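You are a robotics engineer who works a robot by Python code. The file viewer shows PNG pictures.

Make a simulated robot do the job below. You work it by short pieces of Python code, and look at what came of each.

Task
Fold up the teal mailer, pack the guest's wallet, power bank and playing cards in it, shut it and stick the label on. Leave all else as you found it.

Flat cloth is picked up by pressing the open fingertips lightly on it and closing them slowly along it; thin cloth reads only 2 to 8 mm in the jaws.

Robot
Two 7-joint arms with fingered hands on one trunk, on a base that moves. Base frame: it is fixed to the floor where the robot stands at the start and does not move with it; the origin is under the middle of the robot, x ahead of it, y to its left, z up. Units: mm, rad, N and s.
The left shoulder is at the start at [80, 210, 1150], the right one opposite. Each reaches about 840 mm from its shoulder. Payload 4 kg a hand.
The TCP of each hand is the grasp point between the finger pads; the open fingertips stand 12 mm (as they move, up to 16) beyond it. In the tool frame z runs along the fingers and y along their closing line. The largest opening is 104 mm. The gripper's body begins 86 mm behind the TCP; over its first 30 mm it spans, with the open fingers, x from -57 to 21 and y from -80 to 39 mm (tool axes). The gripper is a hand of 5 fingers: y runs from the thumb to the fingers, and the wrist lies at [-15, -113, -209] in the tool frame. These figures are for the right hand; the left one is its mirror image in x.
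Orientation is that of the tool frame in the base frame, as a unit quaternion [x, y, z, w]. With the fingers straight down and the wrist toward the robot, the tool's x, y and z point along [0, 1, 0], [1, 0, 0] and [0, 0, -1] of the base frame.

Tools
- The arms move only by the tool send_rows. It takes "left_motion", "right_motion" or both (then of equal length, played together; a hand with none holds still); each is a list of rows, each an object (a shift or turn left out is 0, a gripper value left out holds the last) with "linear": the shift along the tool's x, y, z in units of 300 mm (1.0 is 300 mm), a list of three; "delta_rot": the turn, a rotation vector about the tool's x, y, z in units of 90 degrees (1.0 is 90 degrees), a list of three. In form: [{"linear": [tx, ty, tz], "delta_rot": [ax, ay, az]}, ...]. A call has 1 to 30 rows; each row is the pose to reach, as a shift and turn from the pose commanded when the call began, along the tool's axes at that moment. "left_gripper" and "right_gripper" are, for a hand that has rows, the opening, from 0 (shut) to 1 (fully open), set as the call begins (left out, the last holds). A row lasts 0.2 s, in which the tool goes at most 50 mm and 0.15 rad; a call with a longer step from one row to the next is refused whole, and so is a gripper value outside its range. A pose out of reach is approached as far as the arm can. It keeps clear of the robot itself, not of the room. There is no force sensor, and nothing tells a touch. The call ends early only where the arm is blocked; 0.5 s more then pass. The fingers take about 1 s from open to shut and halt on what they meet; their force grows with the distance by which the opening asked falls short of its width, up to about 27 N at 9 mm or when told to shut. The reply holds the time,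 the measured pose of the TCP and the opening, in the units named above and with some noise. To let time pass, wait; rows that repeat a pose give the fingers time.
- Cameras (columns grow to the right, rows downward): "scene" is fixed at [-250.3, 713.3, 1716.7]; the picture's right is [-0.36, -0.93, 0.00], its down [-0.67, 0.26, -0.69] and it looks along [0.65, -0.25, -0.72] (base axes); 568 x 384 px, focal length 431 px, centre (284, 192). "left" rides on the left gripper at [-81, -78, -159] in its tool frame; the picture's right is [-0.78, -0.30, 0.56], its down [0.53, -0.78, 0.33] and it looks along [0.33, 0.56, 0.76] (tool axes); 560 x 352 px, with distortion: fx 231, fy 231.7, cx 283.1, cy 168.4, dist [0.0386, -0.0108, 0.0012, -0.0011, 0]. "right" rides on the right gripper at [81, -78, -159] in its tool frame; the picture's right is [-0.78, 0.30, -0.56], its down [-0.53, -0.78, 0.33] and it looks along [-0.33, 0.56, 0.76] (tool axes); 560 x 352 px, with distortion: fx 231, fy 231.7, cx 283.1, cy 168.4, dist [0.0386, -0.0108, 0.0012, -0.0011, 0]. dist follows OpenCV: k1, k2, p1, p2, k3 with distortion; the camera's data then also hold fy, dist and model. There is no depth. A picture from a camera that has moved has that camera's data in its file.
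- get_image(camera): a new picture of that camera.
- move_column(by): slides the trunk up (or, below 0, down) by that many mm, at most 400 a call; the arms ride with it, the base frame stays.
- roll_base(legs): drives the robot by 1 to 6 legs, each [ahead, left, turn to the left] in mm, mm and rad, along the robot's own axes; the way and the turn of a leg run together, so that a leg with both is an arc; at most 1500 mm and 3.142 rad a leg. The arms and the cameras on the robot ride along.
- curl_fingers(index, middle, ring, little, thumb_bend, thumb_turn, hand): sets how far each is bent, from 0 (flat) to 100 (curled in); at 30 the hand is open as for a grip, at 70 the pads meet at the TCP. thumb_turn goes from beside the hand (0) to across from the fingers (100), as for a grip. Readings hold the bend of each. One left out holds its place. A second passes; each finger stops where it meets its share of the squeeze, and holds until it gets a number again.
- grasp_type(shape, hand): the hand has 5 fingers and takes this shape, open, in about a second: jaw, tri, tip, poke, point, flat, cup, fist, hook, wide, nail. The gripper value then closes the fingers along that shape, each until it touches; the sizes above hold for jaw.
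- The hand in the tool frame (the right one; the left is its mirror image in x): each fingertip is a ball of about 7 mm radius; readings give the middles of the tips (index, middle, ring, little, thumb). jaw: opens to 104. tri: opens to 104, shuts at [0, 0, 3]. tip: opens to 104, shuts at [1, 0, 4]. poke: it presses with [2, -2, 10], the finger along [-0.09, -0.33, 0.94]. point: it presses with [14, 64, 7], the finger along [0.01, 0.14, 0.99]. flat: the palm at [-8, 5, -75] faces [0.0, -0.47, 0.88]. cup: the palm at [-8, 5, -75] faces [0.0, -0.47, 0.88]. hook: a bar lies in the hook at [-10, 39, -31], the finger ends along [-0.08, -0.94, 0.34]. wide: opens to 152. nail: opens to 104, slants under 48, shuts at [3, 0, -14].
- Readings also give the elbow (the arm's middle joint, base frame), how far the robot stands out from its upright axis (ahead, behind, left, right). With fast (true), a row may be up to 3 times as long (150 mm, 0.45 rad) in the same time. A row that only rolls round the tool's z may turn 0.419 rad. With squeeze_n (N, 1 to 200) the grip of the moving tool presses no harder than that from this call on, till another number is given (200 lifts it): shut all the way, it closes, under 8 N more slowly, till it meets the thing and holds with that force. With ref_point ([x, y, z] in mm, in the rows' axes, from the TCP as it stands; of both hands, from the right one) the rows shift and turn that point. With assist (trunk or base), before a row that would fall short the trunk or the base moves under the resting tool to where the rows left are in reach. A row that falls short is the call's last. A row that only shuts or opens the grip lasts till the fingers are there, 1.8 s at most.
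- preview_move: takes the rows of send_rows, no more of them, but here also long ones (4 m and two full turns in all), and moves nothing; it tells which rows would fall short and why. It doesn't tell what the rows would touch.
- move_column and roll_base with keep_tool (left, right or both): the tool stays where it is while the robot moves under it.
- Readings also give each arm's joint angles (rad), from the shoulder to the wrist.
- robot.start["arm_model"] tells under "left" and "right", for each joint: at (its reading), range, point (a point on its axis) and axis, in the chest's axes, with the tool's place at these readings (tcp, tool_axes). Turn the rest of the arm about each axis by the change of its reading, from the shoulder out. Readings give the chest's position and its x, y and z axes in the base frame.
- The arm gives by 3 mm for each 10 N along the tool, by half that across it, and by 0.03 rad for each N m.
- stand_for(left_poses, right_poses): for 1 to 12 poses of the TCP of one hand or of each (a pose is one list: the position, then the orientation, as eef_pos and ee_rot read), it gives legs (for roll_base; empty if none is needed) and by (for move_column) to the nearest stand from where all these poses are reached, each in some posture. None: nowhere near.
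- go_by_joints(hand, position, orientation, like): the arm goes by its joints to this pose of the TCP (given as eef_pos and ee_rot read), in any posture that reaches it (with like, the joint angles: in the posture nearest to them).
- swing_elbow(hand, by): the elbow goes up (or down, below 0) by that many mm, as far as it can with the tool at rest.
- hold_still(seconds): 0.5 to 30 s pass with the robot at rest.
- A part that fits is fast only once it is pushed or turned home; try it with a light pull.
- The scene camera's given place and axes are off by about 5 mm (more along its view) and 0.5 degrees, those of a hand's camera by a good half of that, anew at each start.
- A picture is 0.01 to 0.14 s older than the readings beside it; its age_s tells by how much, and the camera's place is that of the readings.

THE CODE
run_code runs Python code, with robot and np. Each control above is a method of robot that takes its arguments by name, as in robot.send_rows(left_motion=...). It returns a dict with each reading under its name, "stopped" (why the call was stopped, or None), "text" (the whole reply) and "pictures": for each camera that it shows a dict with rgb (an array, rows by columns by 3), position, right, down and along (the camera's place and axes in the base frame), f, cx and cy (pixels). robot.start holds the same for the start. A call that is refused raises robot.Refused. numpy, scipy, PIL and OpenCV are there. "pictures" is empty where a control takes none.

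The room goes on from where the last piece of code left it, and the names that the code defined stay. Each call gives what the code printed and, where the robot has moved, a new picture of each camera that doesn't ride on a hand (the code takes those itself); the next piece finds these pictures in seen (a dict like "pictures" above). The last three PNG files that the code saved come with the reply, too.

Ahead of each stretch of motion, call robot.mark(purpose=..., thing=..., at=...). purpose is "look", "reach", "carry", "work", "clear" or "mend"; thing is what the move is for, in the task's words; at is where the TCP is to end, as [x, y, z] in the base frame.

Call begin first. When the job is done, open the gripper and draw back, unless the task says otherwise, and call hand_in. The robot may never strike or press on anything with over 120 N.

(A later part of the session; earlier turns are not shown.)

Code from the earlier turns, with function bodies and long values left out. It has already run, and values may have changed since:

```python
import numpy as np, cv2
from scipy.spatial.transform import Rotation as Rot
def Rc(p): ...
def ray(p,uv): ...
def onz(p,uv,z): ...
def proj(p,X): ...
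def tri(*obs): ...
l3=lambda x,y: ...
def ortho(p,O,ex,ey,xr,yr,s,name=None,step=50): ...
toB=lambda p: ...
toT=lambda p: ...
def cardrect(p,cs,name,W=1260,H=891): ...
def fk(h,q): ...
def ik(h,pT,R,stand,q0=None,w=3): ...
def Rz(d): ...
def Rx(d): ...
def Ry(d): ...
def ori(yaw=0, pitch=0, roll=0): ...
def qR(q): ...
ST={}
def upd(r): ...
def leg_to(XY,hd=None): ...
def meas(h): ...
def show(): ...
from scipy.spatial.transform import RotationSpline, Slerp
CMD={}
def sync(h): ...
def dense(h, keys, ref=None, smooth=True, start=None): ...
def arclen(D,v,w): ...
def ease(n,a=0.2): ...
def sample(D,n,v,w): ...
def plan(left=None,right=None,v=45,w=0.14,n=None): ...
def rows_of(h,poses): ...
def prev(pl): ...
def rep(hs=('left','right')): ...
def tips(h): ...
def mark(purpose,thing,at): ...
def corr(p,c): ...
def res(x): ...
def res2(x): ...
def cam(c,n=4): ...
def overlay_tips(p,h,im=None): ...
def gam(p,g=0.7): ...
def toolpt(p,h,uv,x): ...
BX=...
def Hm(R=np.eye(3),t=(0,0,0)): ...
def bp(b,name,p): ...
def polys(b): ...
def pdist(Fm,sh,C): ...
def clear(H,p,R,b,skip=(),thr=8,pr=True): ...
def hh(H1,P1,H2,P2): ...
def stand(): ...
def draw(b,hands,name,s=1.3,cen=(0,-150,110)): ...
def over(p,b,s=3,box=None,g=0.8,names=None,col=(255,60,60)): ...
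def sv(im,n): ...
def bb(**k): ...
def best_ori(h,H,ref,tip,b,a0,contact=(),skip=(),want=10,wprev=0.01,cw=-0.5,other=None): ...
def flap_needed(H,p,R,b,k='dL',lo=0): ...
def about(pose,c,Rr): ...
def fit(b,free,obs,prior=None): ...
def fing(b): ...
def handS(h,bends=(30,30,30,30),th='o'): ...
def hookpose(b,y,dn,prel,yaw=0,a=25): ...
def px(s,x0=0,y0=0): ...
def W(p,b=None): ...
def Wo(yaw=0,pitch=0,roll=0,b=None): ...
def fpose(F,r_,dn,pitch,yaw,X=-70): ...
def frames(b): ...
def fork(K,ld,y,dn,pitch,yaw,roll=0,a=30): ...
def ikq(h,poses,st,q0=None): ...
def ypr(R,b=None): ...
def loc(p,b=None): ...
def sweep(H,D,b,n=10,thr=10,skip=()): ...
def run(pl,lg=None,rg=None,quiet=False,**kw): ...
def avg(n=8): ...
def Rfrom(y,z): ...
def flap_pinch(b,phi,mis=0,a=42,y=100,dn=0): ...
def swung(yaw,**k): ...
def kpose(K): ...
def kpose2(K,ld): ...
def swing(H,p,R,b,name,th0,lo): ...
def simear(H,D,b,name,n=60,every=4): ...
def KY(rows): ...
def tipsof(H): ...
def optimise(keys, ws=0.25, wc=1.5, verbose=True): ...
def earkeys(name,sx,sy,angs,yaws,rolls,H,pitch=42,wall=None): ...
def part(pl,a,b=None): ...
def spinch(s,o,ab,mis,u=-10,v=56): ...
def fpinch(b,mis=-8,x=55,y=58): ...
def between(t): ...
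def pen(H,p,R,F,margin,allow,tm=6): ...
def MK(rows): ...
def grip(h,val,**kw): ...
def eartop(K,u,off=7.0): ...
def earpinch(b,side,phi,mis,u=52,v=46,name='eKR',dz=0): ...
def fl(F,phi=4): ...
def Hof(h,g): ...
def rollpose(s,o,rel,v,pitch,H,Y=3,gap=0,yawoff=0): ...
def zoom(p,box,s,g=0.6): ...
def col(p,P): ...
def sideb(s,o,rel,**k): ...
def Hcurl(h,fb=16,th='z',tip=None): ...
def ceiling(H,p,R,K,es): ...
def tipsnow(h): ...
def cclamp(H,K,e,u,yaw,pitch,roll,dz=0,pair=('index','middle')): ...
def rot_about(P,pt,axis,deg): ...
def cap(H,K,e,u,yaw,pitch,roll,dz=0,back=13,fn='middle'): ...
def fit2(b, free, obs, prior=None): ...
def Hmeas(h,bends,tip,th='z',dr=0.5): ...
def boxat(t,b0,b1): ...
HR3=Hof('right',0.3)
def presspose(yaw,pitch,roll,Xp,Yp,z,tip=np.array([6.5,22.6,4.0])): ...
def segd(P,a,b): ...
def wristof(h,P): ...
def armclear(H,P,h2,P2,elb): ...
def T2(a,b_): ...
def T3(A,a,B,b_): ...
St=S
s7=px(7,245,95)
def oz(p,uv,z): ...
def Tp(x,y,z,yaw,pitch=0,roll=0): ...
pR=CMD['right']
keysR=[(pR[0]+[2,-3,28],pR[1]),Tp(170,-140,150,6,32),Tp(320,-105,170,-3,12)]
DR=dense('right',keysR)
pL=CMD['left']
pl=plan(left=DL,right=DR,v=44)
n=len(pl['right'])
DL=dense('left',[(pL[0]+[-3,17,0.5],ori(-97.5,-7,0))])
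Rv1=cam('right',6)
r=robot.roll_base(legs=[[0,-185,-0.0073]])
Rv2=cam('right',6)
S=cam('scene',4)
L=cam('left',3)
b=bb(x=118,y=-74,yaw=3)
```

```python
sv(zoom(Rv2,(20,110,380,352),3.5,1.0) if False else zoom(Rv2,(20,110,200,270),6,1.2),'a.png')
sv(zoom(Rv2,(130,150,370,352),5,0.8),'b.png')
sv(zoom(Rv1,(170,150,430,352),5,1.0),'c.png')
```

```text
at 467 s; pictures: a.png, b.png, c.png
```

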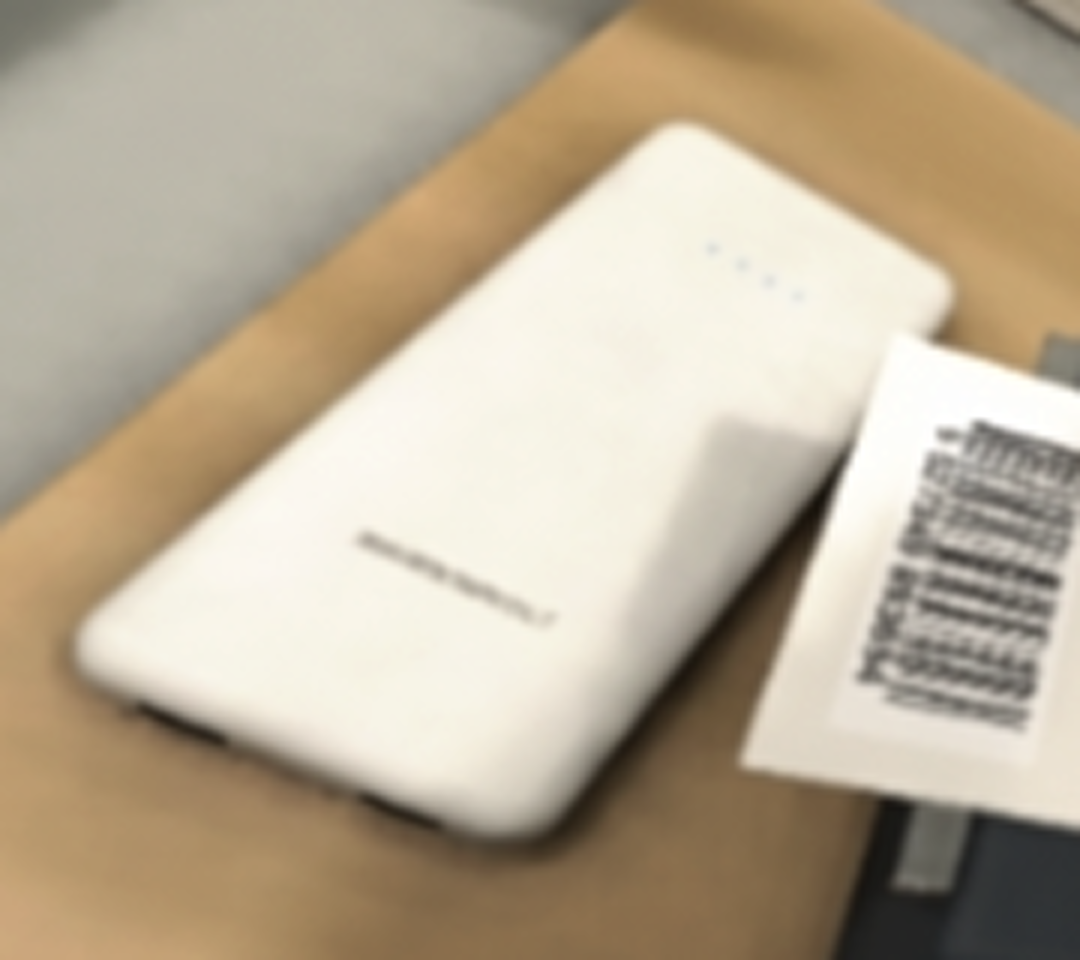

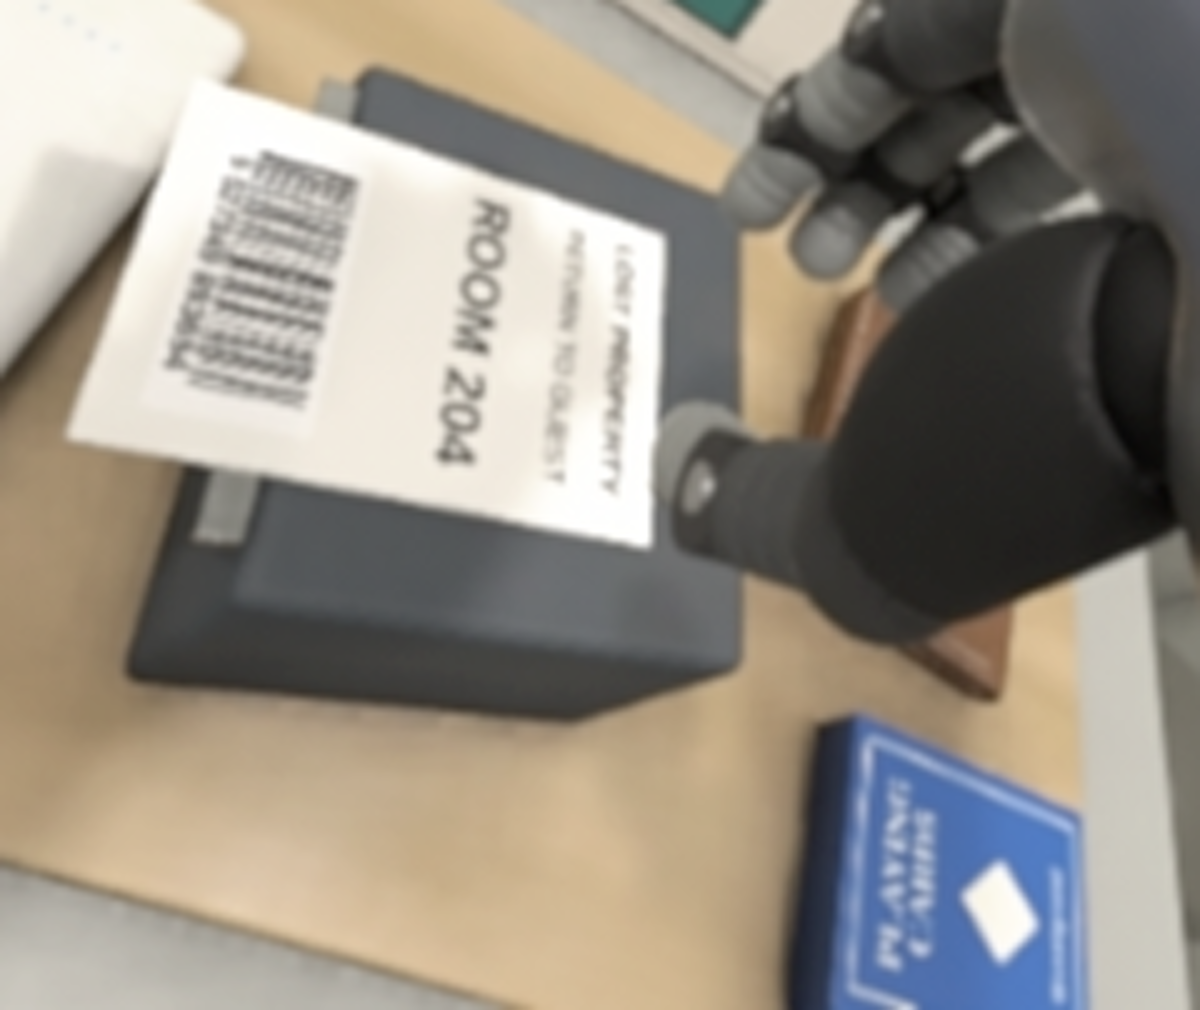

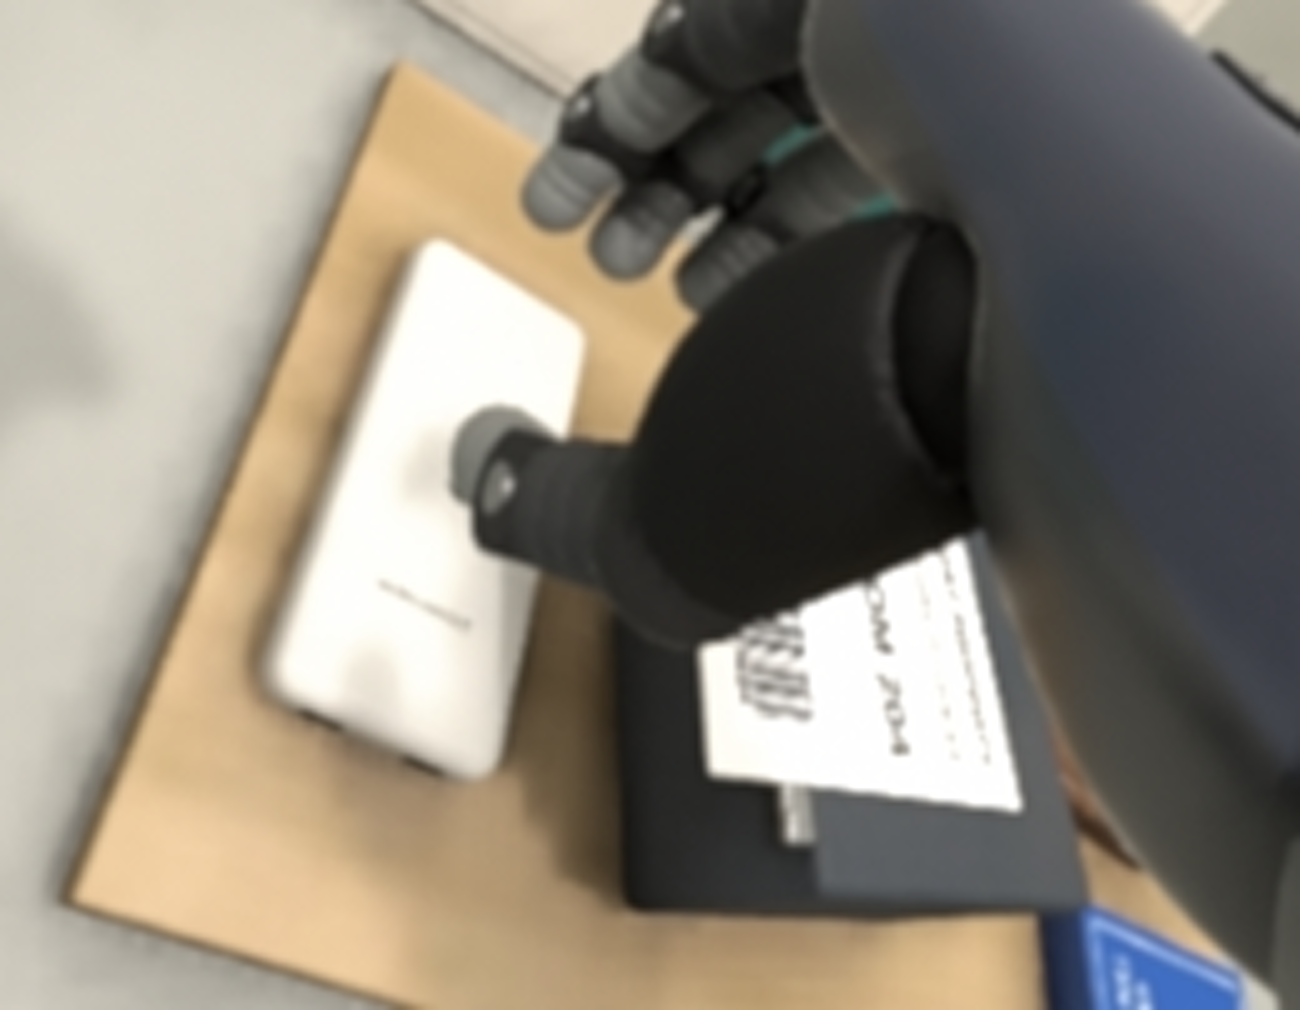

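```python
a6=px(6,20,110); b5=px(5,130,150); c5=px(5,170,150)
def T(*obs):
    X,e=tri(*obs); return np.round(toT(X),1),np.round(e,1)
print('label FL',T((Rv2,b5(66,438)),(Rv1,c5(707,775)),(St,s7(628,465))), T((Rv2,b5(66,438)),(Rv1,c5(707,775))))
print('label FR',T((Rv2,b5(650,548)),(Rv1,c5(1022,810)),(St,s7(768,295))), T((Rv2,b5(650,548)),(Rv1,c5(1022,810))))
print('label BL',T((Rv2,b5(198,76)),(St,s7(460,385))))
print('label BR',T((Rv2,b5(667,236)),(St,s7(600,232))))
print('bar',T((Rv2,b5(194,543)),(Rv1,c5(784,843))))
print('disp top FL',T((Rv2,b5(236,608)),(Rv1,c5(818,892))))
print('disp bot FL',T((Rv2,b5(128,678)),(Rv1,c5(628,908)),(St,s7(697,560))))
print('disp top FR',T((Rv2,b5(742,668)),(Rv1,c5(1088,900)),(St,s7(838,285))))
print('disp top BL',T((Rv2,b5(368,66)),(St,s7(462,322))))
print('disp top BR',T((Rv2,b5(742,200)),(St,s7(585,193))))
print('bank text L',T((Rv2,a6(358,540)),(Rv1,c5(378,584)),(St,s7(443,607))))
print('bank text R',T((Rv2,a6(552,622)),(Rv1,c5(470,627)),(St,s7(498,573))))
print('tray BL',T((Rv2,px(2)(287,195)),(Rv1,c5(398,62)),(St,s7(70,472))))
print('cards BL top',T((Rv2,b5(860,714)),(Rv1,c5(1085,905)),(St,s7(888,290))))
print('cards BR top',T((Rv2,b5(1085,818)),(Rv1,c5(1245,968)),(St,s7(1015,193))))
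print('cards diamond',T((Rv2,b5(1002,912)),(St,s7(1025,259))))
print('wallet FR top',T((Rv2,b5(1000,690)),(St,s7(932,203))))
print('wallet BL top',T((Rv2,b5(868,290)),(St,s7(628,162))))
```

```text
label FL (array([ 436.2, -131.6,   80.6]), array([1. , 0.6, 1.6])) (array([ 435.7, -131. ,   81.1]), array([0.1, 0.1]))
label FR (array([ 550.6, -110.2,   84.1]), array([1.1, 1.5, 2.4])) (array([ 550.1, -109.5,   82.8]), array([0.4, 0.4]))
label BL (array([421.2, -58.2,  86.4]), array([0.4, 0.4]))
label BR (array([534.1, -36. ,  87.3]), array([0.2, 0.2]))
bar (array([ 462.8, -138.3,   78.6]), array([0.5, 0.5]))
disp top FL (array([ 474.1, -145.5,   78.3]), array([0.7, 0.7]))
disp bot FL (array([ 473.1, -145.8,   11.1]), array([0.3, 1.2, 1.1]))
disp top FR (array([ 582.6, -123.4,   78.5]), array([1.3, 1.3, 1.9]))
disp top BL (array([449.8, -34.1,  87.1]), array([0.4, 0.4]))
disp top BR (array([556.6,  -8.7,  81.9]), array([0.6, 0.6]))
bank text L (array([369.5, -98.8,  25.4]), array([0.4, 0.9, 0.7]))
bank text R (array([ 399.8, -100. ,   24.5]), array([0.2, 1.2, 1.3]))
tray BL (array([335.1,  85.2,   5.4]), array([1. , 1.5, 1.8]))
cards BL top (array([ 659.2, -104.2,   24.5]), array([0.7, 1. , 1.6]))
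cards BR top (array([ 755.5, -104.2,   23.6]), array([2. , 2.2, 0.5]))
cards diamond (array([ 711. , -139.6,   29.9]), array([0.2, 0.2]))
wallet FR top (array([719.5, -81.3,  24.2]), array([2.5, 2.5]))
wallet BL top (array([653. ,  40.5,  20.4]), array([0.3, 0.3]))
at 467 s; pictures: none, as the robot has not moved
```

```python
s4b=px(4,100,70); l2=px(2)
obs=[(S,'floor',(118,-76.5),s4b(762,606)),(S,'lid',(107.5,0),s4b(574,412)),(S,'dR',(70,117),s4b(627,217)),(S,'F',(-115,79),s4b(766,534)),(S,'lid',(-107.5,149),s4b(246,403)),
(L,'oL',(-78,0),l2(722,359)),(L,'iR',(-74,0),l2(251,213)),(L,'lid',(107.5,0),l2(245,228)),(L,'F',(115,79),l2(671,293)),(L,'F',(-115,79),l2(422,3))]
BX.update(fit(bb(x=126,y=-74,yaw=3),['x','y','yaw','lid','F'],obs))
sv(over(S,BX,4,(100,70,400,354)),'s4.png')
for th in (0,90,150):
    b=bb(dL=th,dR=th); print(th,np.round(loc(bp(b,'dL',[-55,55,0]))),np.round(loc(bp(b,'dL',[-55,55,10]))),np.round(loc(bp(b,'dR',[55,55,0]))))
print(np.round(loc(bp(bb(tuck=90),'tuck',[0,73,0]))),np.round(loc(bp(bb(lid=88),'lid',[0,149,0]))))
def Rloc(R_): return Rz(BX['yaw'])@R_
def sideR(s,psi,eps,rho=0):
    # s=-1 left hand (fingers point +X'), s=+1 right hand (fingers point -X'); psi turns fingers toward +Y', eps tilts them down, rho lifts the finger side
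    c,sn=np.cos(np.radians(psi)),np.sin(np.radians(psi)); ce,se=np.cos(np.radians(eps)),np.sin(np.radians(eps))
    z=np.array([-s*c*ce,sn*ce,-se]); y=np.array([s*sn,c,0.]); up=np.cross(z,y)*(-s)
    y=y*np.cos(np.radians(rho))+up*np.sin(np.radians(rho))
    return Rloc(np.c_[np.cross(y,z),y,z])
print(np.round(sideR(-1,0,0),2),np.round(sideR(1,0,0,20),2))
for g in (0.6,0.8,1.0): print(g,np.round(tipsof(Hof('left',g)),0).tolist())
```

```text
{'x': 125.8, 'y': -71.8, 'yaw': 1.2, 'lid': -4.6, 'F': 84.3} rms 1.19
0 [-162.   86.  135.] [-162.   76.  136.] [162.  86. 135.]
90 [-107.   31.  141.] [-97.  31. 141.] [108.  31. 141.]
150 [-60.  58. 138.] [-55.  67. 137.] [ 60.  58. 138.]
[ -0.  24. 237.] [ -0. -69.  91.]
[[ 0. -0.  1.]
 [ 0.  1.  0.]
 [-1.  0.  0.]] [[ 0.  -0.  -1. ]
 [-0.3  0.9 -0. ]
 [ 0.9  0.3  0. ]]
Traceback (most recent call last):
  File "code248", line 17, in <module>
    for g in (0.6,0.8,1.0): print(g,np.round(tipsof(Hof('left',g)),0).tolist())
                                    ~~~~~~~~^^^^^^^^^^^^^^^^^^^^^^^^^
TypeError: loop of ufunc does not support argument 0 of type dict which has no callable rint method
at 467 s; pictures: s4.png
```

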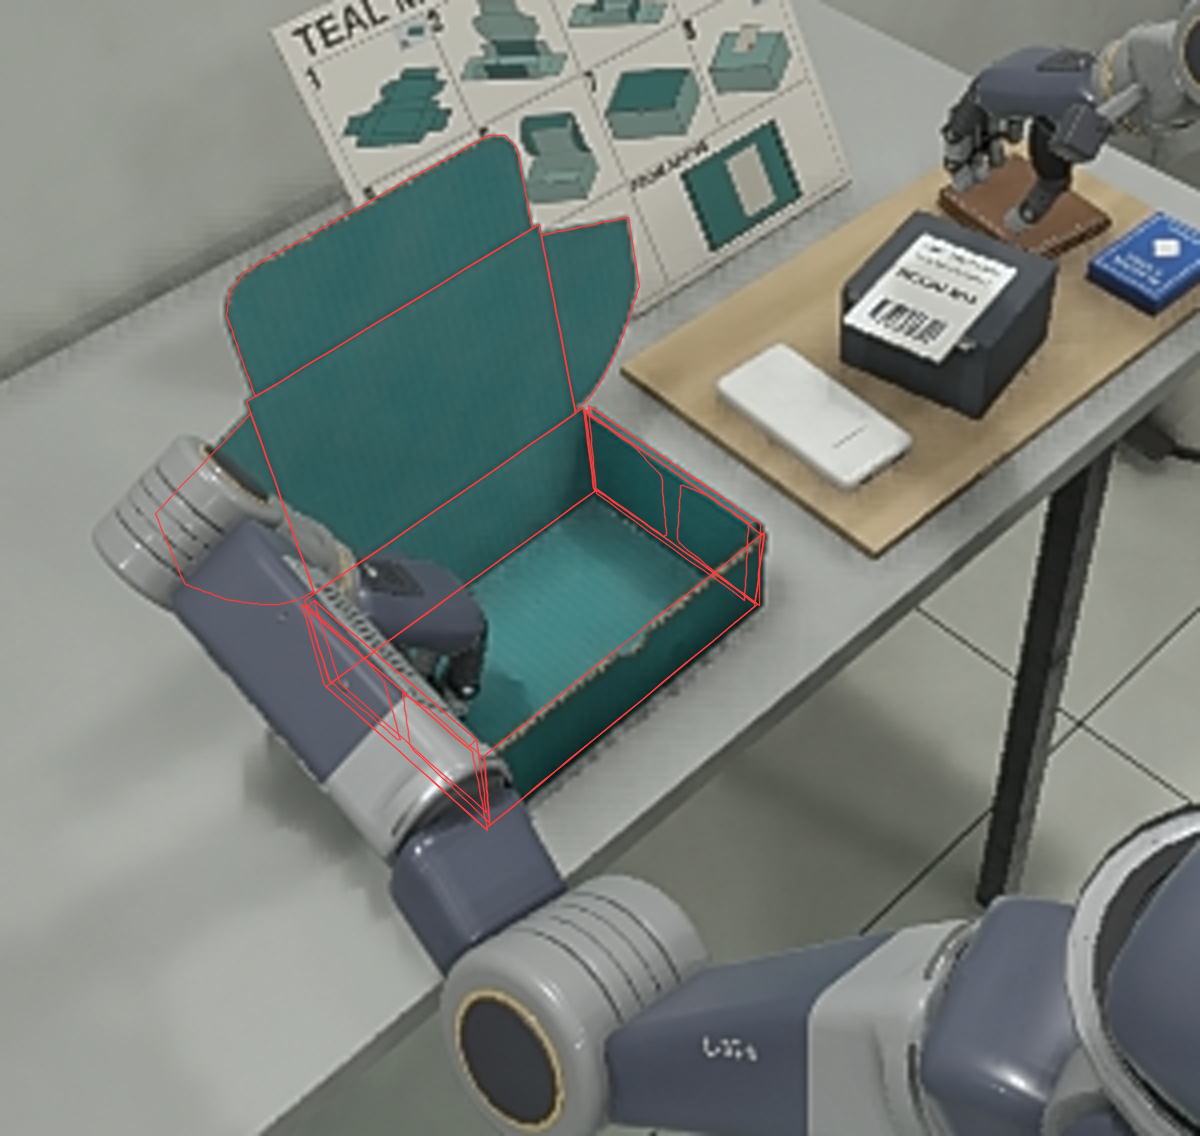

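```python
HL6=Hof('left',0.6); HR6=Hof('right',0.6); print(tipsof(HL6))
def ringtip(H): 
    t=tipsof(H); k=[k for k in t if 'ring' in k][0]; return np.array(t[k][:3])
def flappose(s,th,psi,H,u=54,v=56,gap=0,eps=8,b=None,rho=0):
    b=dict(b or BX); nm='dL' if s<0 else 'dR'; b[nm]=th
    c=bp(b,nm,[s*u,v,-(7.9+gap)]); Rm=sideR(s,psi,eps,rho)
    return (c-Rm@ringtip(H),Rm)
qL=np.array(ST['left_joint angles']); qR=np.array(ST['right_joint angles'])
PSI=lambda th: np.interp(th,[0,40,90,160],[5,14,32,50])
for th in (0,30,60,90,120,150,160):
    P=flappose(-1,th,PSI(th),HL6); print(th,np.round(loc(P[0]))); clear(HL6,P[0],P[1],bb(dL=th),thr=9)
ikq('left',[(str(th),flappose(-1,th,PSI(th),HL6)) for th in (0,60,120,160)],stand(),qL)
ikq('right',[(str(th),flappose(1,th,PSI(th),HR6,eps=20)) for th in (0,60,120,160)],stand(),qR)
```

```text
{'index': array([-6. , 38.7,  3.6,  7.5]), 'middle': array([11. , 38.7,  3.6,  7.5]), 'ring': array([27. , 38.7, -0.4,  7.5]), 'little': array([ 43. ,  38.7, -14.4,   7.5]), 'thumb': array([  0. , -38.7,   2.5,   8. ])}
0 [-154.   55.  162.]
30 [-146.   29.  165.]
60 [-124.    9.  168.]
90 [-91.   2. 169.]
120 [-59.   8. 169.]
150 [-33.  29. 167.]
160 [-27.  38. 166.]
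   0 err 0 [0.57, 0.79, -0.23, 0.87, 1.59, -1.22, 0.04] elb [-114. -431.  133.] wr [-225. -155.  176.] d 527
   60 err 0 [0.6, 0.4, -0.27, 1.49, 1.29, -0.93, 0.39] elb [ -63. -518.   74.] wr [-148. -250.  182.] d 415
   120 err 0 [-0.33, 0.2, 0.43, 1.74, 0.56, -0.57, 0.88] elb [  18. -560.   60.] wr [ -18. -288.  183.] d 356
   160 err 0 [-0.77, 0.32, 0.74, 1.65, -0.13, -0.43, 1.4] elb [  63. -547.   69.] wr [  55. -268.  180.] d 378
   0 err 0 [0.37, 0.74, -0.47, 1.16, 1.3, -0.92, 0.36] elb [ 494. -424.  124.] wr [ 467. -139.  218.] d 481
   60 err 0 [0.36, 0.46, -0.57, 1.61, 0.66, -0.75, 0.98] elb [ 470. -489.   82.] wr [ 395. -234.  224.] d 387
   120 err 0 [-0.76, 0.42, 0.42, 1.64, -0.28, -0.73, 1.45] elb [ 339. -525.   77.] wr [ 268. -273.  225.] d 380
   160 err 0 [-0.97, 0.6, 0.59, 1.42, -0.8, -0.69, 1.81] elb [ 283. -517.  101.] wr [ 196. -255.  222.] d 429
at 467 s; pictures: none, as the robot has not moved
```

```python
P=flappose(-1,0,5,HL6); print(clear(HL6,P[0],P[1],BX,thr=9))
mark('reach','wallet',[684,-23,95])
r=robot.grasp_type(shape='wide',hand='right'); upd(r)
print(r['right_width'],r['right_bend'],r['right_fingertips'])
mark('clear','mailer',CMD['left'][0])
grip('left',0.4,squeeze_n=200)
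print(tipsnow('left')[1], tipsnow('right')[1])
R=cam('right',4); sv(zoom(R,(0,0,560,352),2,0.7),'r2.png')
```

```text
dL:-6(index2)
146.1 [15.0, 19.0, 16.0, 7.0, 0.0, 100.0] [[8.1, 82.3, -12.1], [-11.1, 79.2, -10.0], [-28.3, 80.2, -14.2], [-47.4, 72.8, -32.5], [-2.5, -82.3, -13.1]]
left width 40.7 [54.0, 54.0, 54.0, 54.0, 54.0, 100.0]
[[ -7.1  25.3   4.6]
 [  9.6  25.1   4.5]
 [ 25.1  25.    0.5]
 [ 41.4  28.5 -11.1]
 [ -1.6 -32.1   3.8]] [[ 10.9  81.8 -16.1]
 [ -5.6  82.7 -14.9]
 [-22.7  83.4 -18.9]
 [-40.8  76.4 -39.9]
 [  4.6 -83.8 -16.8]]
at 470 s; pictures: scene, r2.png
```

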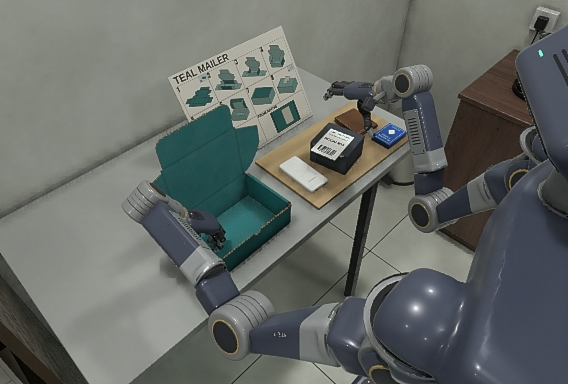

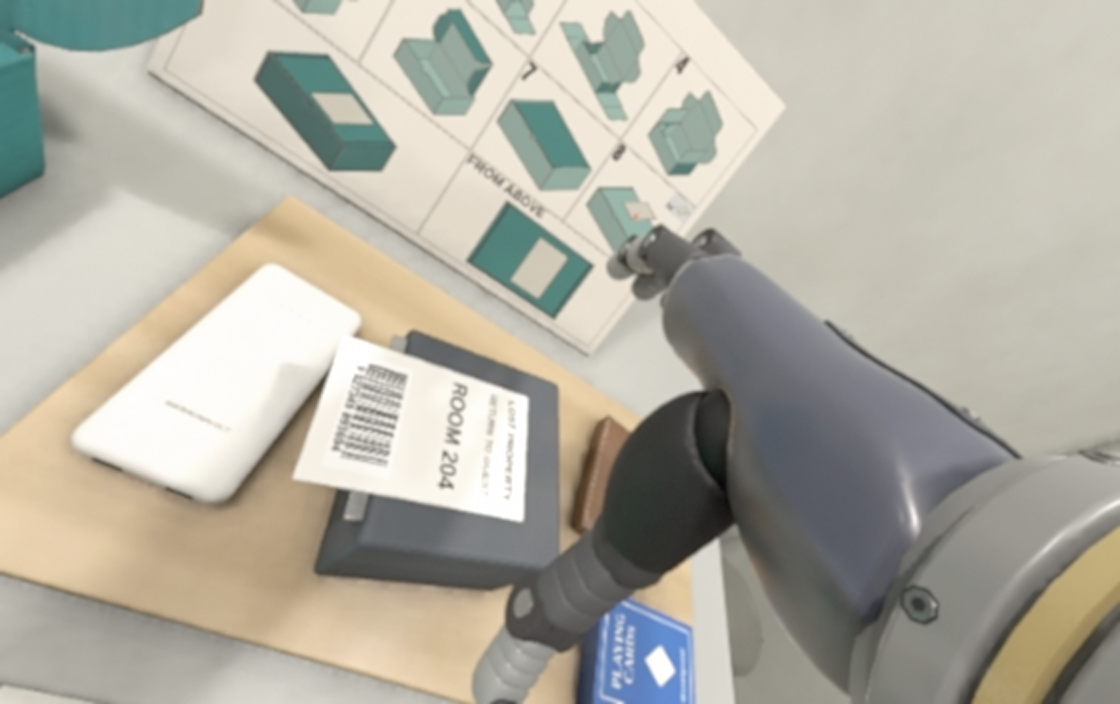

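```python
rep()
HL4=Hof('left',0.4)
PLw=flappose(-1,0,5,HL6,u=90,gap=12)
pL=CMD['left']
Rmid=Rot.from_matrix(pL[1]) if 'Rot' in globals() else None
from scipy.spatial.transform import Rotation as Rot, Slerp
def slp(Ra_,Rb_,t): return Slerp([0,1],Rot.from_matrix([Ra_,Rb_]))(t).as_matrix()
keysL=[(pL[0]+[0,0,35],pL[1]),(W([-128,-22,112]),slp(pL[1],PLw[1],0.1)),(W([-175,-5,150]),slp(pL[1],PLw[1],0.5)),PLw]
DL=dense('left',keysL)
sweep(HL4,DL,BX,n=12,thr=14)
keysR=[Tp(610,-70,160,-5,7),Tp(680,-28,100,-7.5,0)]
DR=dense('right',keysR)
pl=plan(left=DL,v=44,w=0.14); n=len(pl['left']); print(n, np.round(loc(PLw[0])))
pr=plan(right=DR,n=9)['right']; pl['right']=[CMD['right']]*0+plan(right=DR,n=n)['right']
prev(pl)
```

```text
Traceback (most recent call last):
  File "code251", line 1, in <module>
    rep()
    ~~~^^
  File "code10", line 78, in rep
    p,R=meas(h); print(h,'at',p,'err',p-CMD[h][0],'rot err deg',np.degrees(Rot.from_matrix(R@CMD[h][1].T).as_rotvec()),'w',ST[h+'_width'],'elb',toT(ST[h+'_elbow']),'q',np.round(ST[h+'_joint angles'],2).tolist())
        ~~~~^^^
  File "code8", line 16, in meas
    return toT(ST[h+'_eef_pos']),RT.T@qR(ST[h+'_ee_rot'])
                                      ~~^^^^^^^^^^^^^^^^^
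TypeError: 'numpy.ndarray' object is not callable
at 470 s; pictures: none, as the robot has not moved
```

```python
from scipy.spatial.transform import Rotation as Rot, Slerp
def qR(q): return Rot.from_quat(q).as_matrix()
rep()
HL4=Hof('left',0.4)
PLw=flappose(-1,0,5,HL6,u=90,gap=12)
pL=CMD['left']
def slp(Ra_,Rb_,t): return Slerp([0,1],Rot.from_matrix([Ra_,Rb_]))(t).as_matrix()
keysL=[(pL[0]+[0,0,35],pL[1]),(W([-128,-22,112]),slp(pL[1],PLw[1],0.1)),(W([-175,-5,150]),slp(pL[1],PLw[1],0.5)),PLw]
DL=dense('left',keysL)
sweep(HL4,DL,BX,n=12,thr=14)
keysR=[Tp(610,-70,160,-5,7),Tp(680,-28,100,-7.5,0)]
DR=dense('right',keysR)
pl=plan(left=DL,v=44,w=0.14); n=len(pl['left']); print(n, np.round(loc(PLw[0])))
pl['right']=plan(right=DR,n=n)['right']
prev(pl)
```

```text
left at [ 13.4 -92.   39.9] err [-2.  -0.3 -0.5] rot err deg [ 0.  -0.4 -0. ] w 40.7 elb [ -88.8 -359.5  188.8] q [0.28, 1.04, -0.44, 0.76, 0.92, -1.78, -1.57]
right at [ 510.2 -104.4  168.9] err [-5.6  1.2  2.1] rot err deg [ 0.  -0.3  0.1] w 151.4 elb [ 442.2 -427.6  111.8] q [0.2, 0.67, 0.14, 1.77, 0.13, -1.6, -0.23]
   0 [-111.  -18.   40.] eFL:10(thenar) oL:3(thenar) sL:3(thenar) iL:3(thenar)
   36 [-116.  -19.   95.] 
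   73 [-134.  -22.  119.] 
   109 [-148.  -19.  131.] 
   145 [-160.  -15.  140.] 
   181 [-170.  -10.  147.] 
   218 [-176.   -3.  151.] 
   254 [-181.    5.  154.] 
   290 [-185.   17.  157.] 
   326 [-188.   32.  159.] 
   363 [-190.   49.  160.] dL:5(middle3)
   399 [-190.   67.  160.] dL:4(index3)
20 [-190.   67.  160.]
preview 20 rows: every row is in reach
left fingertips at the last pose, as now bent (base frame): [[449.0, 789.0, 1006.0], [447.0, 791.0, 990.0], [444.0, 796.0, 974.0], [440.0, 810.0, 960.0], [398.0, 762.0, 1001.0]]
right fingertips at the last pose, as now bent (base frame): [[787.0, 122.0, 958.0], [793.0, 106.0, 957.0], [798.0, 90.0, 961.0], [797.0, 71.0, 982.0], [631.0, 69.0, 959.0]]
at 470 s; pictures: scene
```

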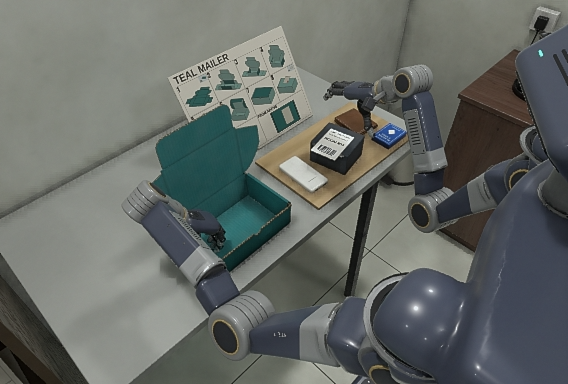

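```python
sync('left'); sync('right')
pL=CMD['left']
PLw=flappose(-1,0,8,HL6,u=102,gap=6)
keysL=[(pL[0]+[0,0,35],pL[1]),(W([-128,-22,115]),slp(pL[1],PLw[1],0.1)),(W([-180,-8,150]),slp(pL[1],PLw[1],0.5)),PLw]
DL=dense('left',keysL); sweep(HL6,DL,BX,n=10,thr=14)
DR=dense('right',keysR)
pl=plan(left=DL,v=44,w=0.145); n=len(pl['left'])
pl['right']=plan(right=DR,n=n)['right']
mark('reach','wallet',keysR[-1][0])
run(pl,lg=0.6,rg=0.85)
print(ST['right_fingertips'],tips('right'))
Rv3=cam('right',6); S=cam('scene',4); L=cam('left',4)
sv(zoom(Rv3,(130,60,430,352),4,0.7),'r2.png'); sv(over(L,BX,2),'l2.png')
```

```text
0 [-113.  -18.   40.] eFL:12(thenar) oL:4(thenar) sL:4(thenar) iL:6(thenar)
   44 [-122.  -21.  105.] 
   89 [-140.  -21.  127.] 
   133 [-158.  -18.  139.] 
   177 [-173.  -12.  146.] 
   222 [-182.   -6.  151.] 
   266 [-189.    5.  155.] 
   310 [-195.   20.  158.] 
   355 [-199.   40.  160.] dL:10(index3)
   399 [-200.   62.  161.] 
left at [-75.8 -15.3 161.6] err [-0.3 -1.1  0.4] rot err deg [ 0.   0.  -0.1] w 62.7 elb [ -94.4 -408.9  142.1] q [0.44, 0.83, 0.22, 0.81, 1.28, -1.37, -0.0]
right at [680.4 -29.3 100.9] err [ 0.4 -1.3  0.9] rot err deg [-0.1 -0.1  0.1] w 129.2 elb [ 518.7 -371.8  189.4] q [0.47, 1.05, 0.18, 0.88, 0.13, -1.33, -0.46]
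[[6.1, 70.8, -5.0], [-11.9, 72.9, -4.3], [-27.9, 71.7, -7.7], [-42.7, 68.5, -26.9], [0.2, -72.3, -6.0]] [[ 683.5   41.7  105.8]
 [ 701.6   41.5  105.1]
 [ 717.3   38.2  108.5]
 [ 731.6   33.2  127.7]
 [ 670.9 -101.   107. ]]
at 475 s; pictures: scene, r2.png, l2.png
```

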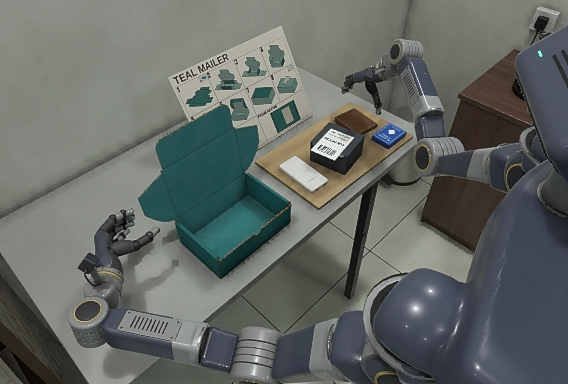

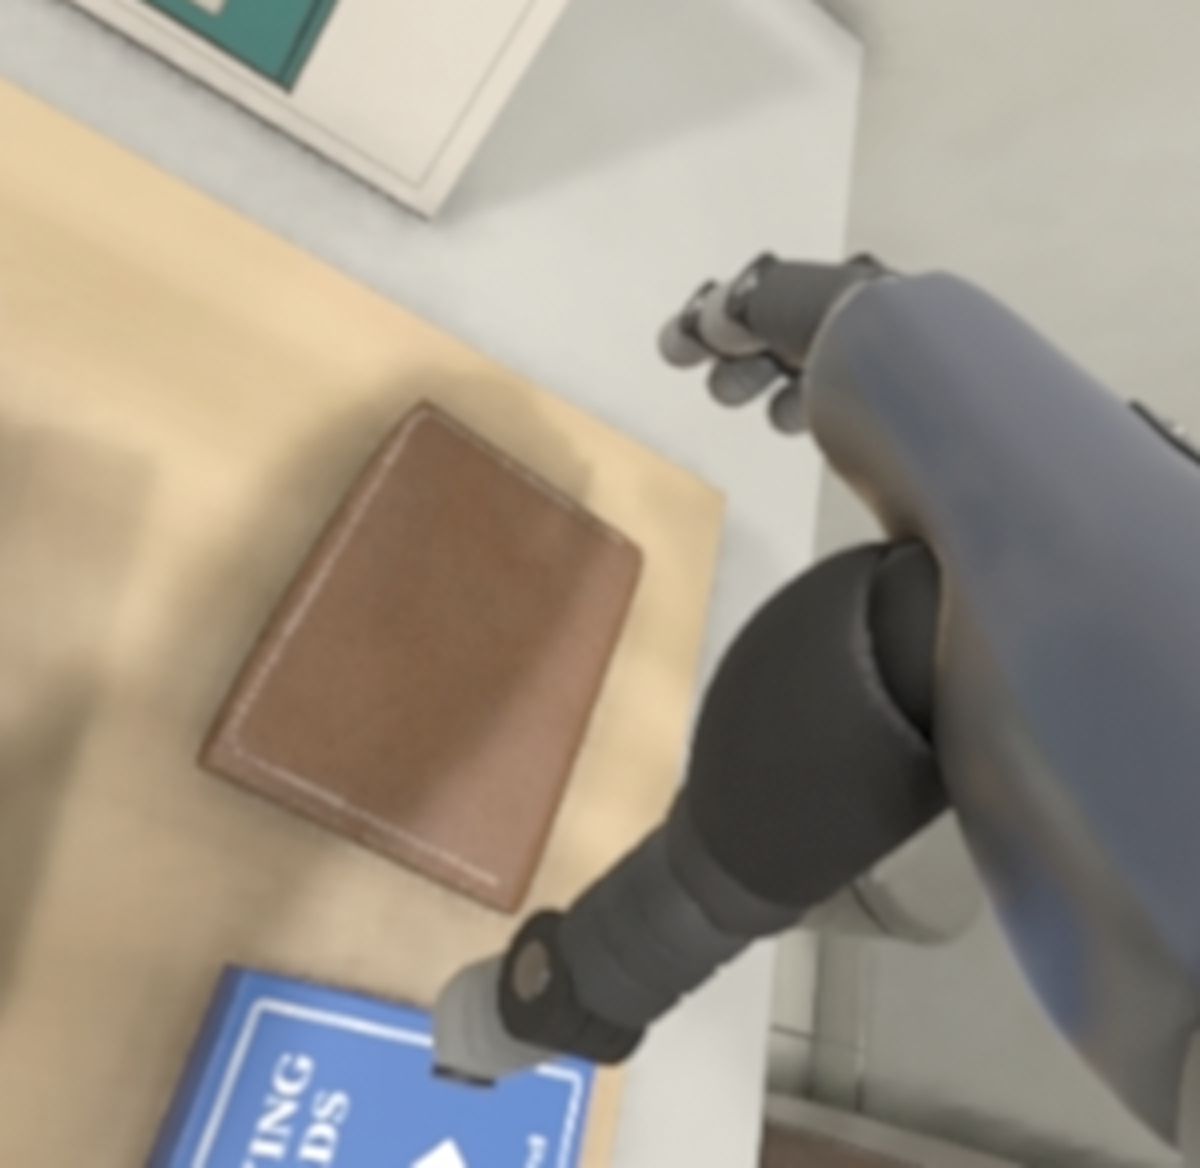

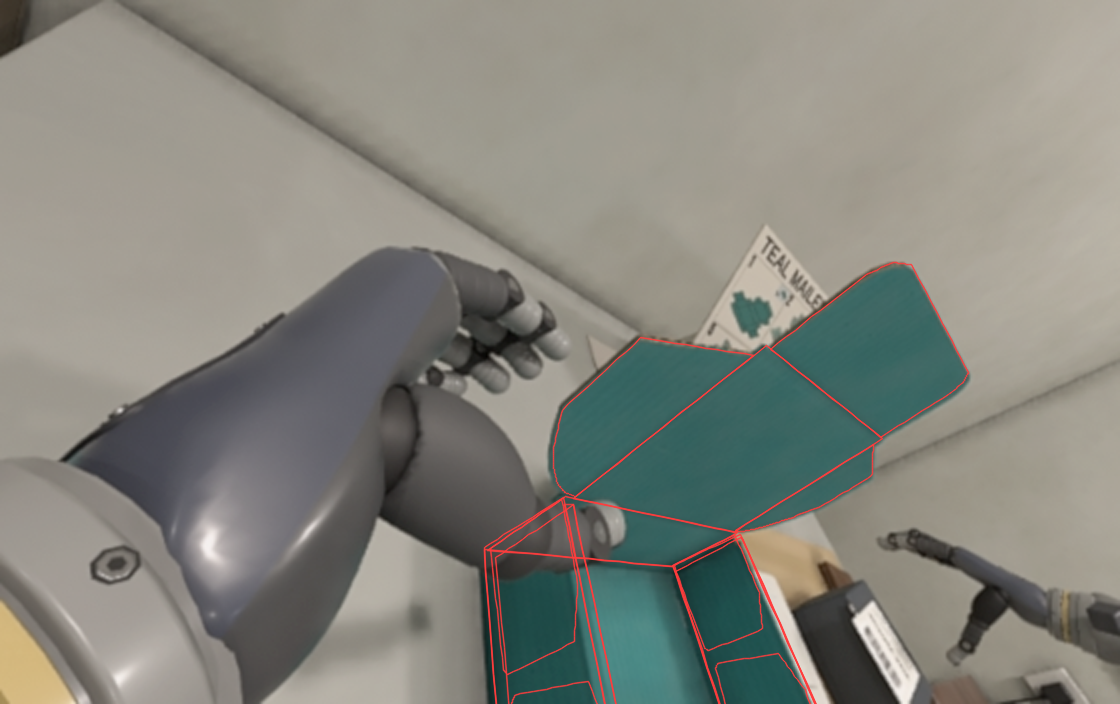

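```python
r4=px(4,130,60)
print(T((Rv3,r4(428,397)),(St,s7(628,162))),T((Rv3,r4(645,550)),(St,s7(762,88))),T((Rv3,r4(515,915)),(St,s7(932,203))))
for z in (22,26):
    C=np.array([oz(Rv3,r4(*q),z) for q in [(428,397),(645,550),(515,915),(207,770)]]); print(C, C.mean(0), np.linalg.norm(C-np.roll(C,-1,0),axis=1), np.degrees(np.arctan2(*(C[0]+C[1]-C[2]-C[3])[[0,1]])))
print('bottom left edge',oz(Rv3,r4(196,765),7),oz(Rv3,r4(415,408),7))
print('tray BR',T((Rv3,r4(725,493)),(St,s7(738,45))))
print('cards BL',T((Rv3,r4(243,968)),(Rv2,b5(860,714))),'bottom',T((Rv3,r4(226,965)),(Rv2,b5(820,724))), oz(Rv3,r4(243,968),26), oz(Rv3,r4(598,1065),26))
print('card corner',T((Rv3,r4(432,220)),(St,s7(478,143))))
```

```text
(array([650.4,  41.4,  23.7]), array([2.5, 2.5])) (array([730.9,  25. ,  31.1]), array([0.8, 0.8])) (array([718.1, -82.5,  26.4]), array([1.8, 1.8]))
[[650.5  45.2  22. ]
 [736.2  30.5  22. ]
 [718.9 -81.   22. ]
 [632.7 -68.8  22. ]] [684.6 -18.5  22. ] [ 87.  112.8  87.1 115.4] 8.84732737427553
[[649.5  42.9  26. ]
 [733.7  28.4  26. ]
 [716.8 -81.2  26. ]
 [631.9 -69.3  26. ]] [683.  -19.8  26. ] [ 85.4 110.9  85.7 113.6] 8.841254073231454
bottom left edge [632.5 -66.7   7. ] [651.7  48.3   7. ]
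tray BR (array([768.4,  67.6,  17. ]), array([1.2, 1.2]))
cards BL (array([ 654.8, -104.6,   29.6]), array([1.2, 1.2])) bottom (array([ 655.6, -104.8,   11.1]), array([0.6, 0.6])) [ 655.  -103.8   26. ] [ 749.5 -108.    26. ]
card corner (array([635. , 119.1,   2.9]), array([2., 2.]))
at 475 s; pictures: none, as the robot has not moved
```

```python
Pg=Tp(681.0,-18.8,17.0,-9,0)
pl=plan(right=dense('right',[Tp(681,-20,55,-9,0),Pg]),v=30)
print(len(pl['right']))
mark('reach','wallet',Pg[0])
run(pl)
print(tips('right'))
R=cam('right',3); sv(zoom(R,(130,60,430,352),3,0.7),'r1.png')
```

```text
4
right at [680.2 -18.5  18.6] err [-0.8  0.3  1.6] rot err deg [-0.1 -0.1  0.3] w 129.1 elb [ 514.9 -384.9  173.9] q [0.46, 0.98, 0.18, 0.71, 0.13, -1.1, -0.48]
[[684.8  52.5  23.5]
 [702.9  51.8  22.8]
 [718.6  48.2  26.2]
 [732.7  42.9  45.4]
 [669.  -89.9  24.7]]
at 476 s; pictures: scene, r1.png
```

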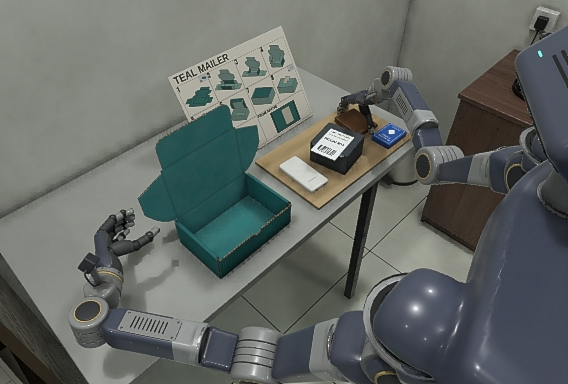

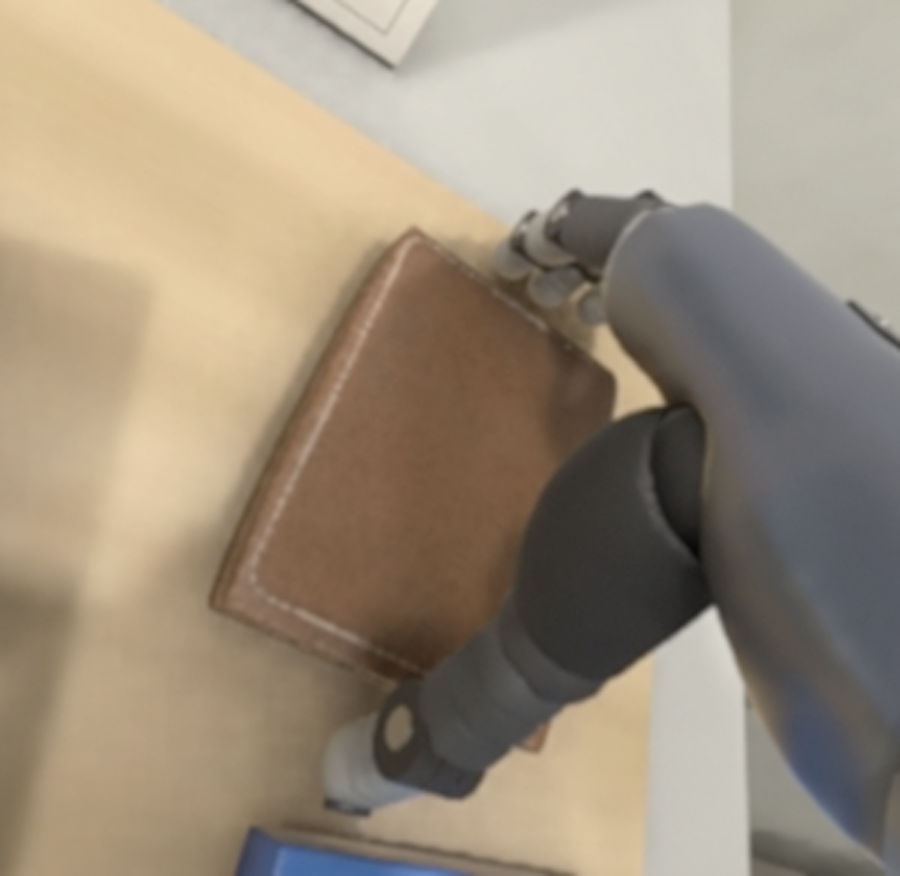

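```python
p,Rm=CMD['right']
pl={'right':[(p+[0,0,-1.5],Rm)]*4}
run(pl,rg=0.0,squeeze_n=16)
print(ST['right_fingertips']); a,b_=tipsnow('right'); print(a,b_)
R=cam('right',3); sv(zoom(R,(130,60,430,352),3,0.7),'r1.png')
```

```text
right at [681.2 -16.8  19.8] err [0.2 2.  4.3] rot err deg [ 0.7 -0.3  0.1] w 113.0 elb [ 514.  -384.5  172.3] q [0.46, 0.98, 0.18, 0.72, 0.14, -1.09, -0.48]
[[6.9, 61.1, 1.4], [-10.7, 63.8, 1.6], [-27.4, 56.5, -0.6], [-42.9, 44.5, -12.4], [0.3, -68.6, -3.4]]
[[685.   40.4  14.7]
 [702.9  41.2  13.7]
 [717.2  31.4  15.7]
 [730.7  17.7  28.7]
 [671.5 -87.2  18.7]] [[  5.3  59.1   0.8]
 [-12.3  62.6   1.8]
 [-27.9  55.3  -0.2]
 [-43.4  43.8 -13.2]
 [ -1.3 -69.1  -3.2]]
at 478 s; pictures: scene, r1.png
```

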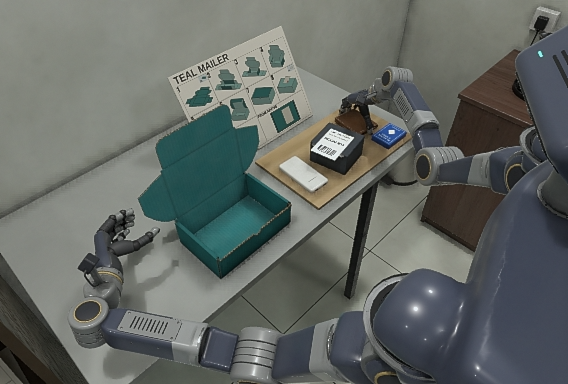

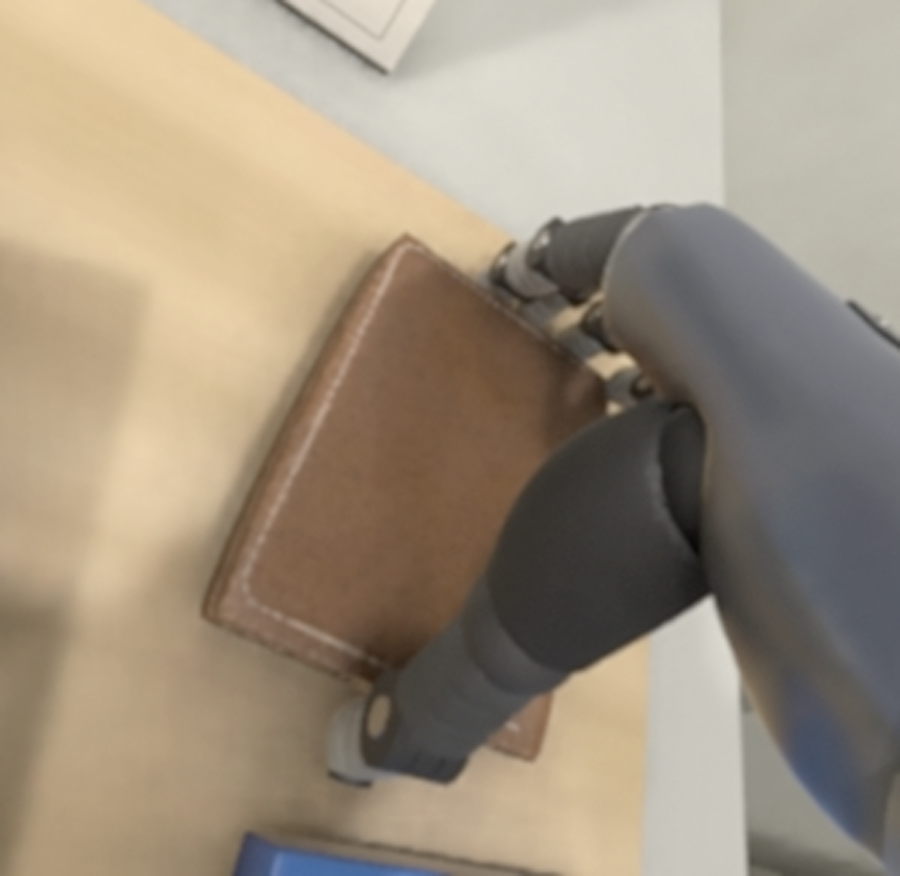

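```python
r3=px(3,130,60)
print([oz(R,r3(*q),25) for q in [(408,235),(532,760),(208,617)]])
Rg=R
p,Rm=CMD['right']
mark('carry','wallet',p+[0,0,45])
run(plan(right=dense('right',[(p+[0,0,45],Rm)]),n=4))
print(ST['right_fingertips'])
R=cam('right',3); S=cam('scene',4); L=cam('left',4)
sv(zoom(R,(130,60,430,352),3,0.7),'r1.png'); sv(zoom(S,(310,70,420,160),8,0.7),'s.png'); sv(zoom(L,(380,240,560,352),6,0.7),'l.png')
```

```text
[array([647.5,  39.7,  25. ]), array([713.3, -82.5,  25. ]), array([627.6, -70.1,  25. ])]
right at [681.3 -19.6  60. ] err [ 0.3 -0.8 -0.5] rot err deg [ 0.   0.2 -0.1] w 106.9 elb [ 515.7 -376.7  182.4] q [0.46, 1.02, 0.17, 0.79, 0.12, -1.21, -0.44]
[[6.0, 59.0, 1.4], [-10.4, 57.0, 3.6], [-27.6, 55.7, -0.1], [-43.8, 54.0, -17.3], [1.4, -60.9, 1.5]]
at 479 s; pictures: scene, r1.png, s.png, l.png
```

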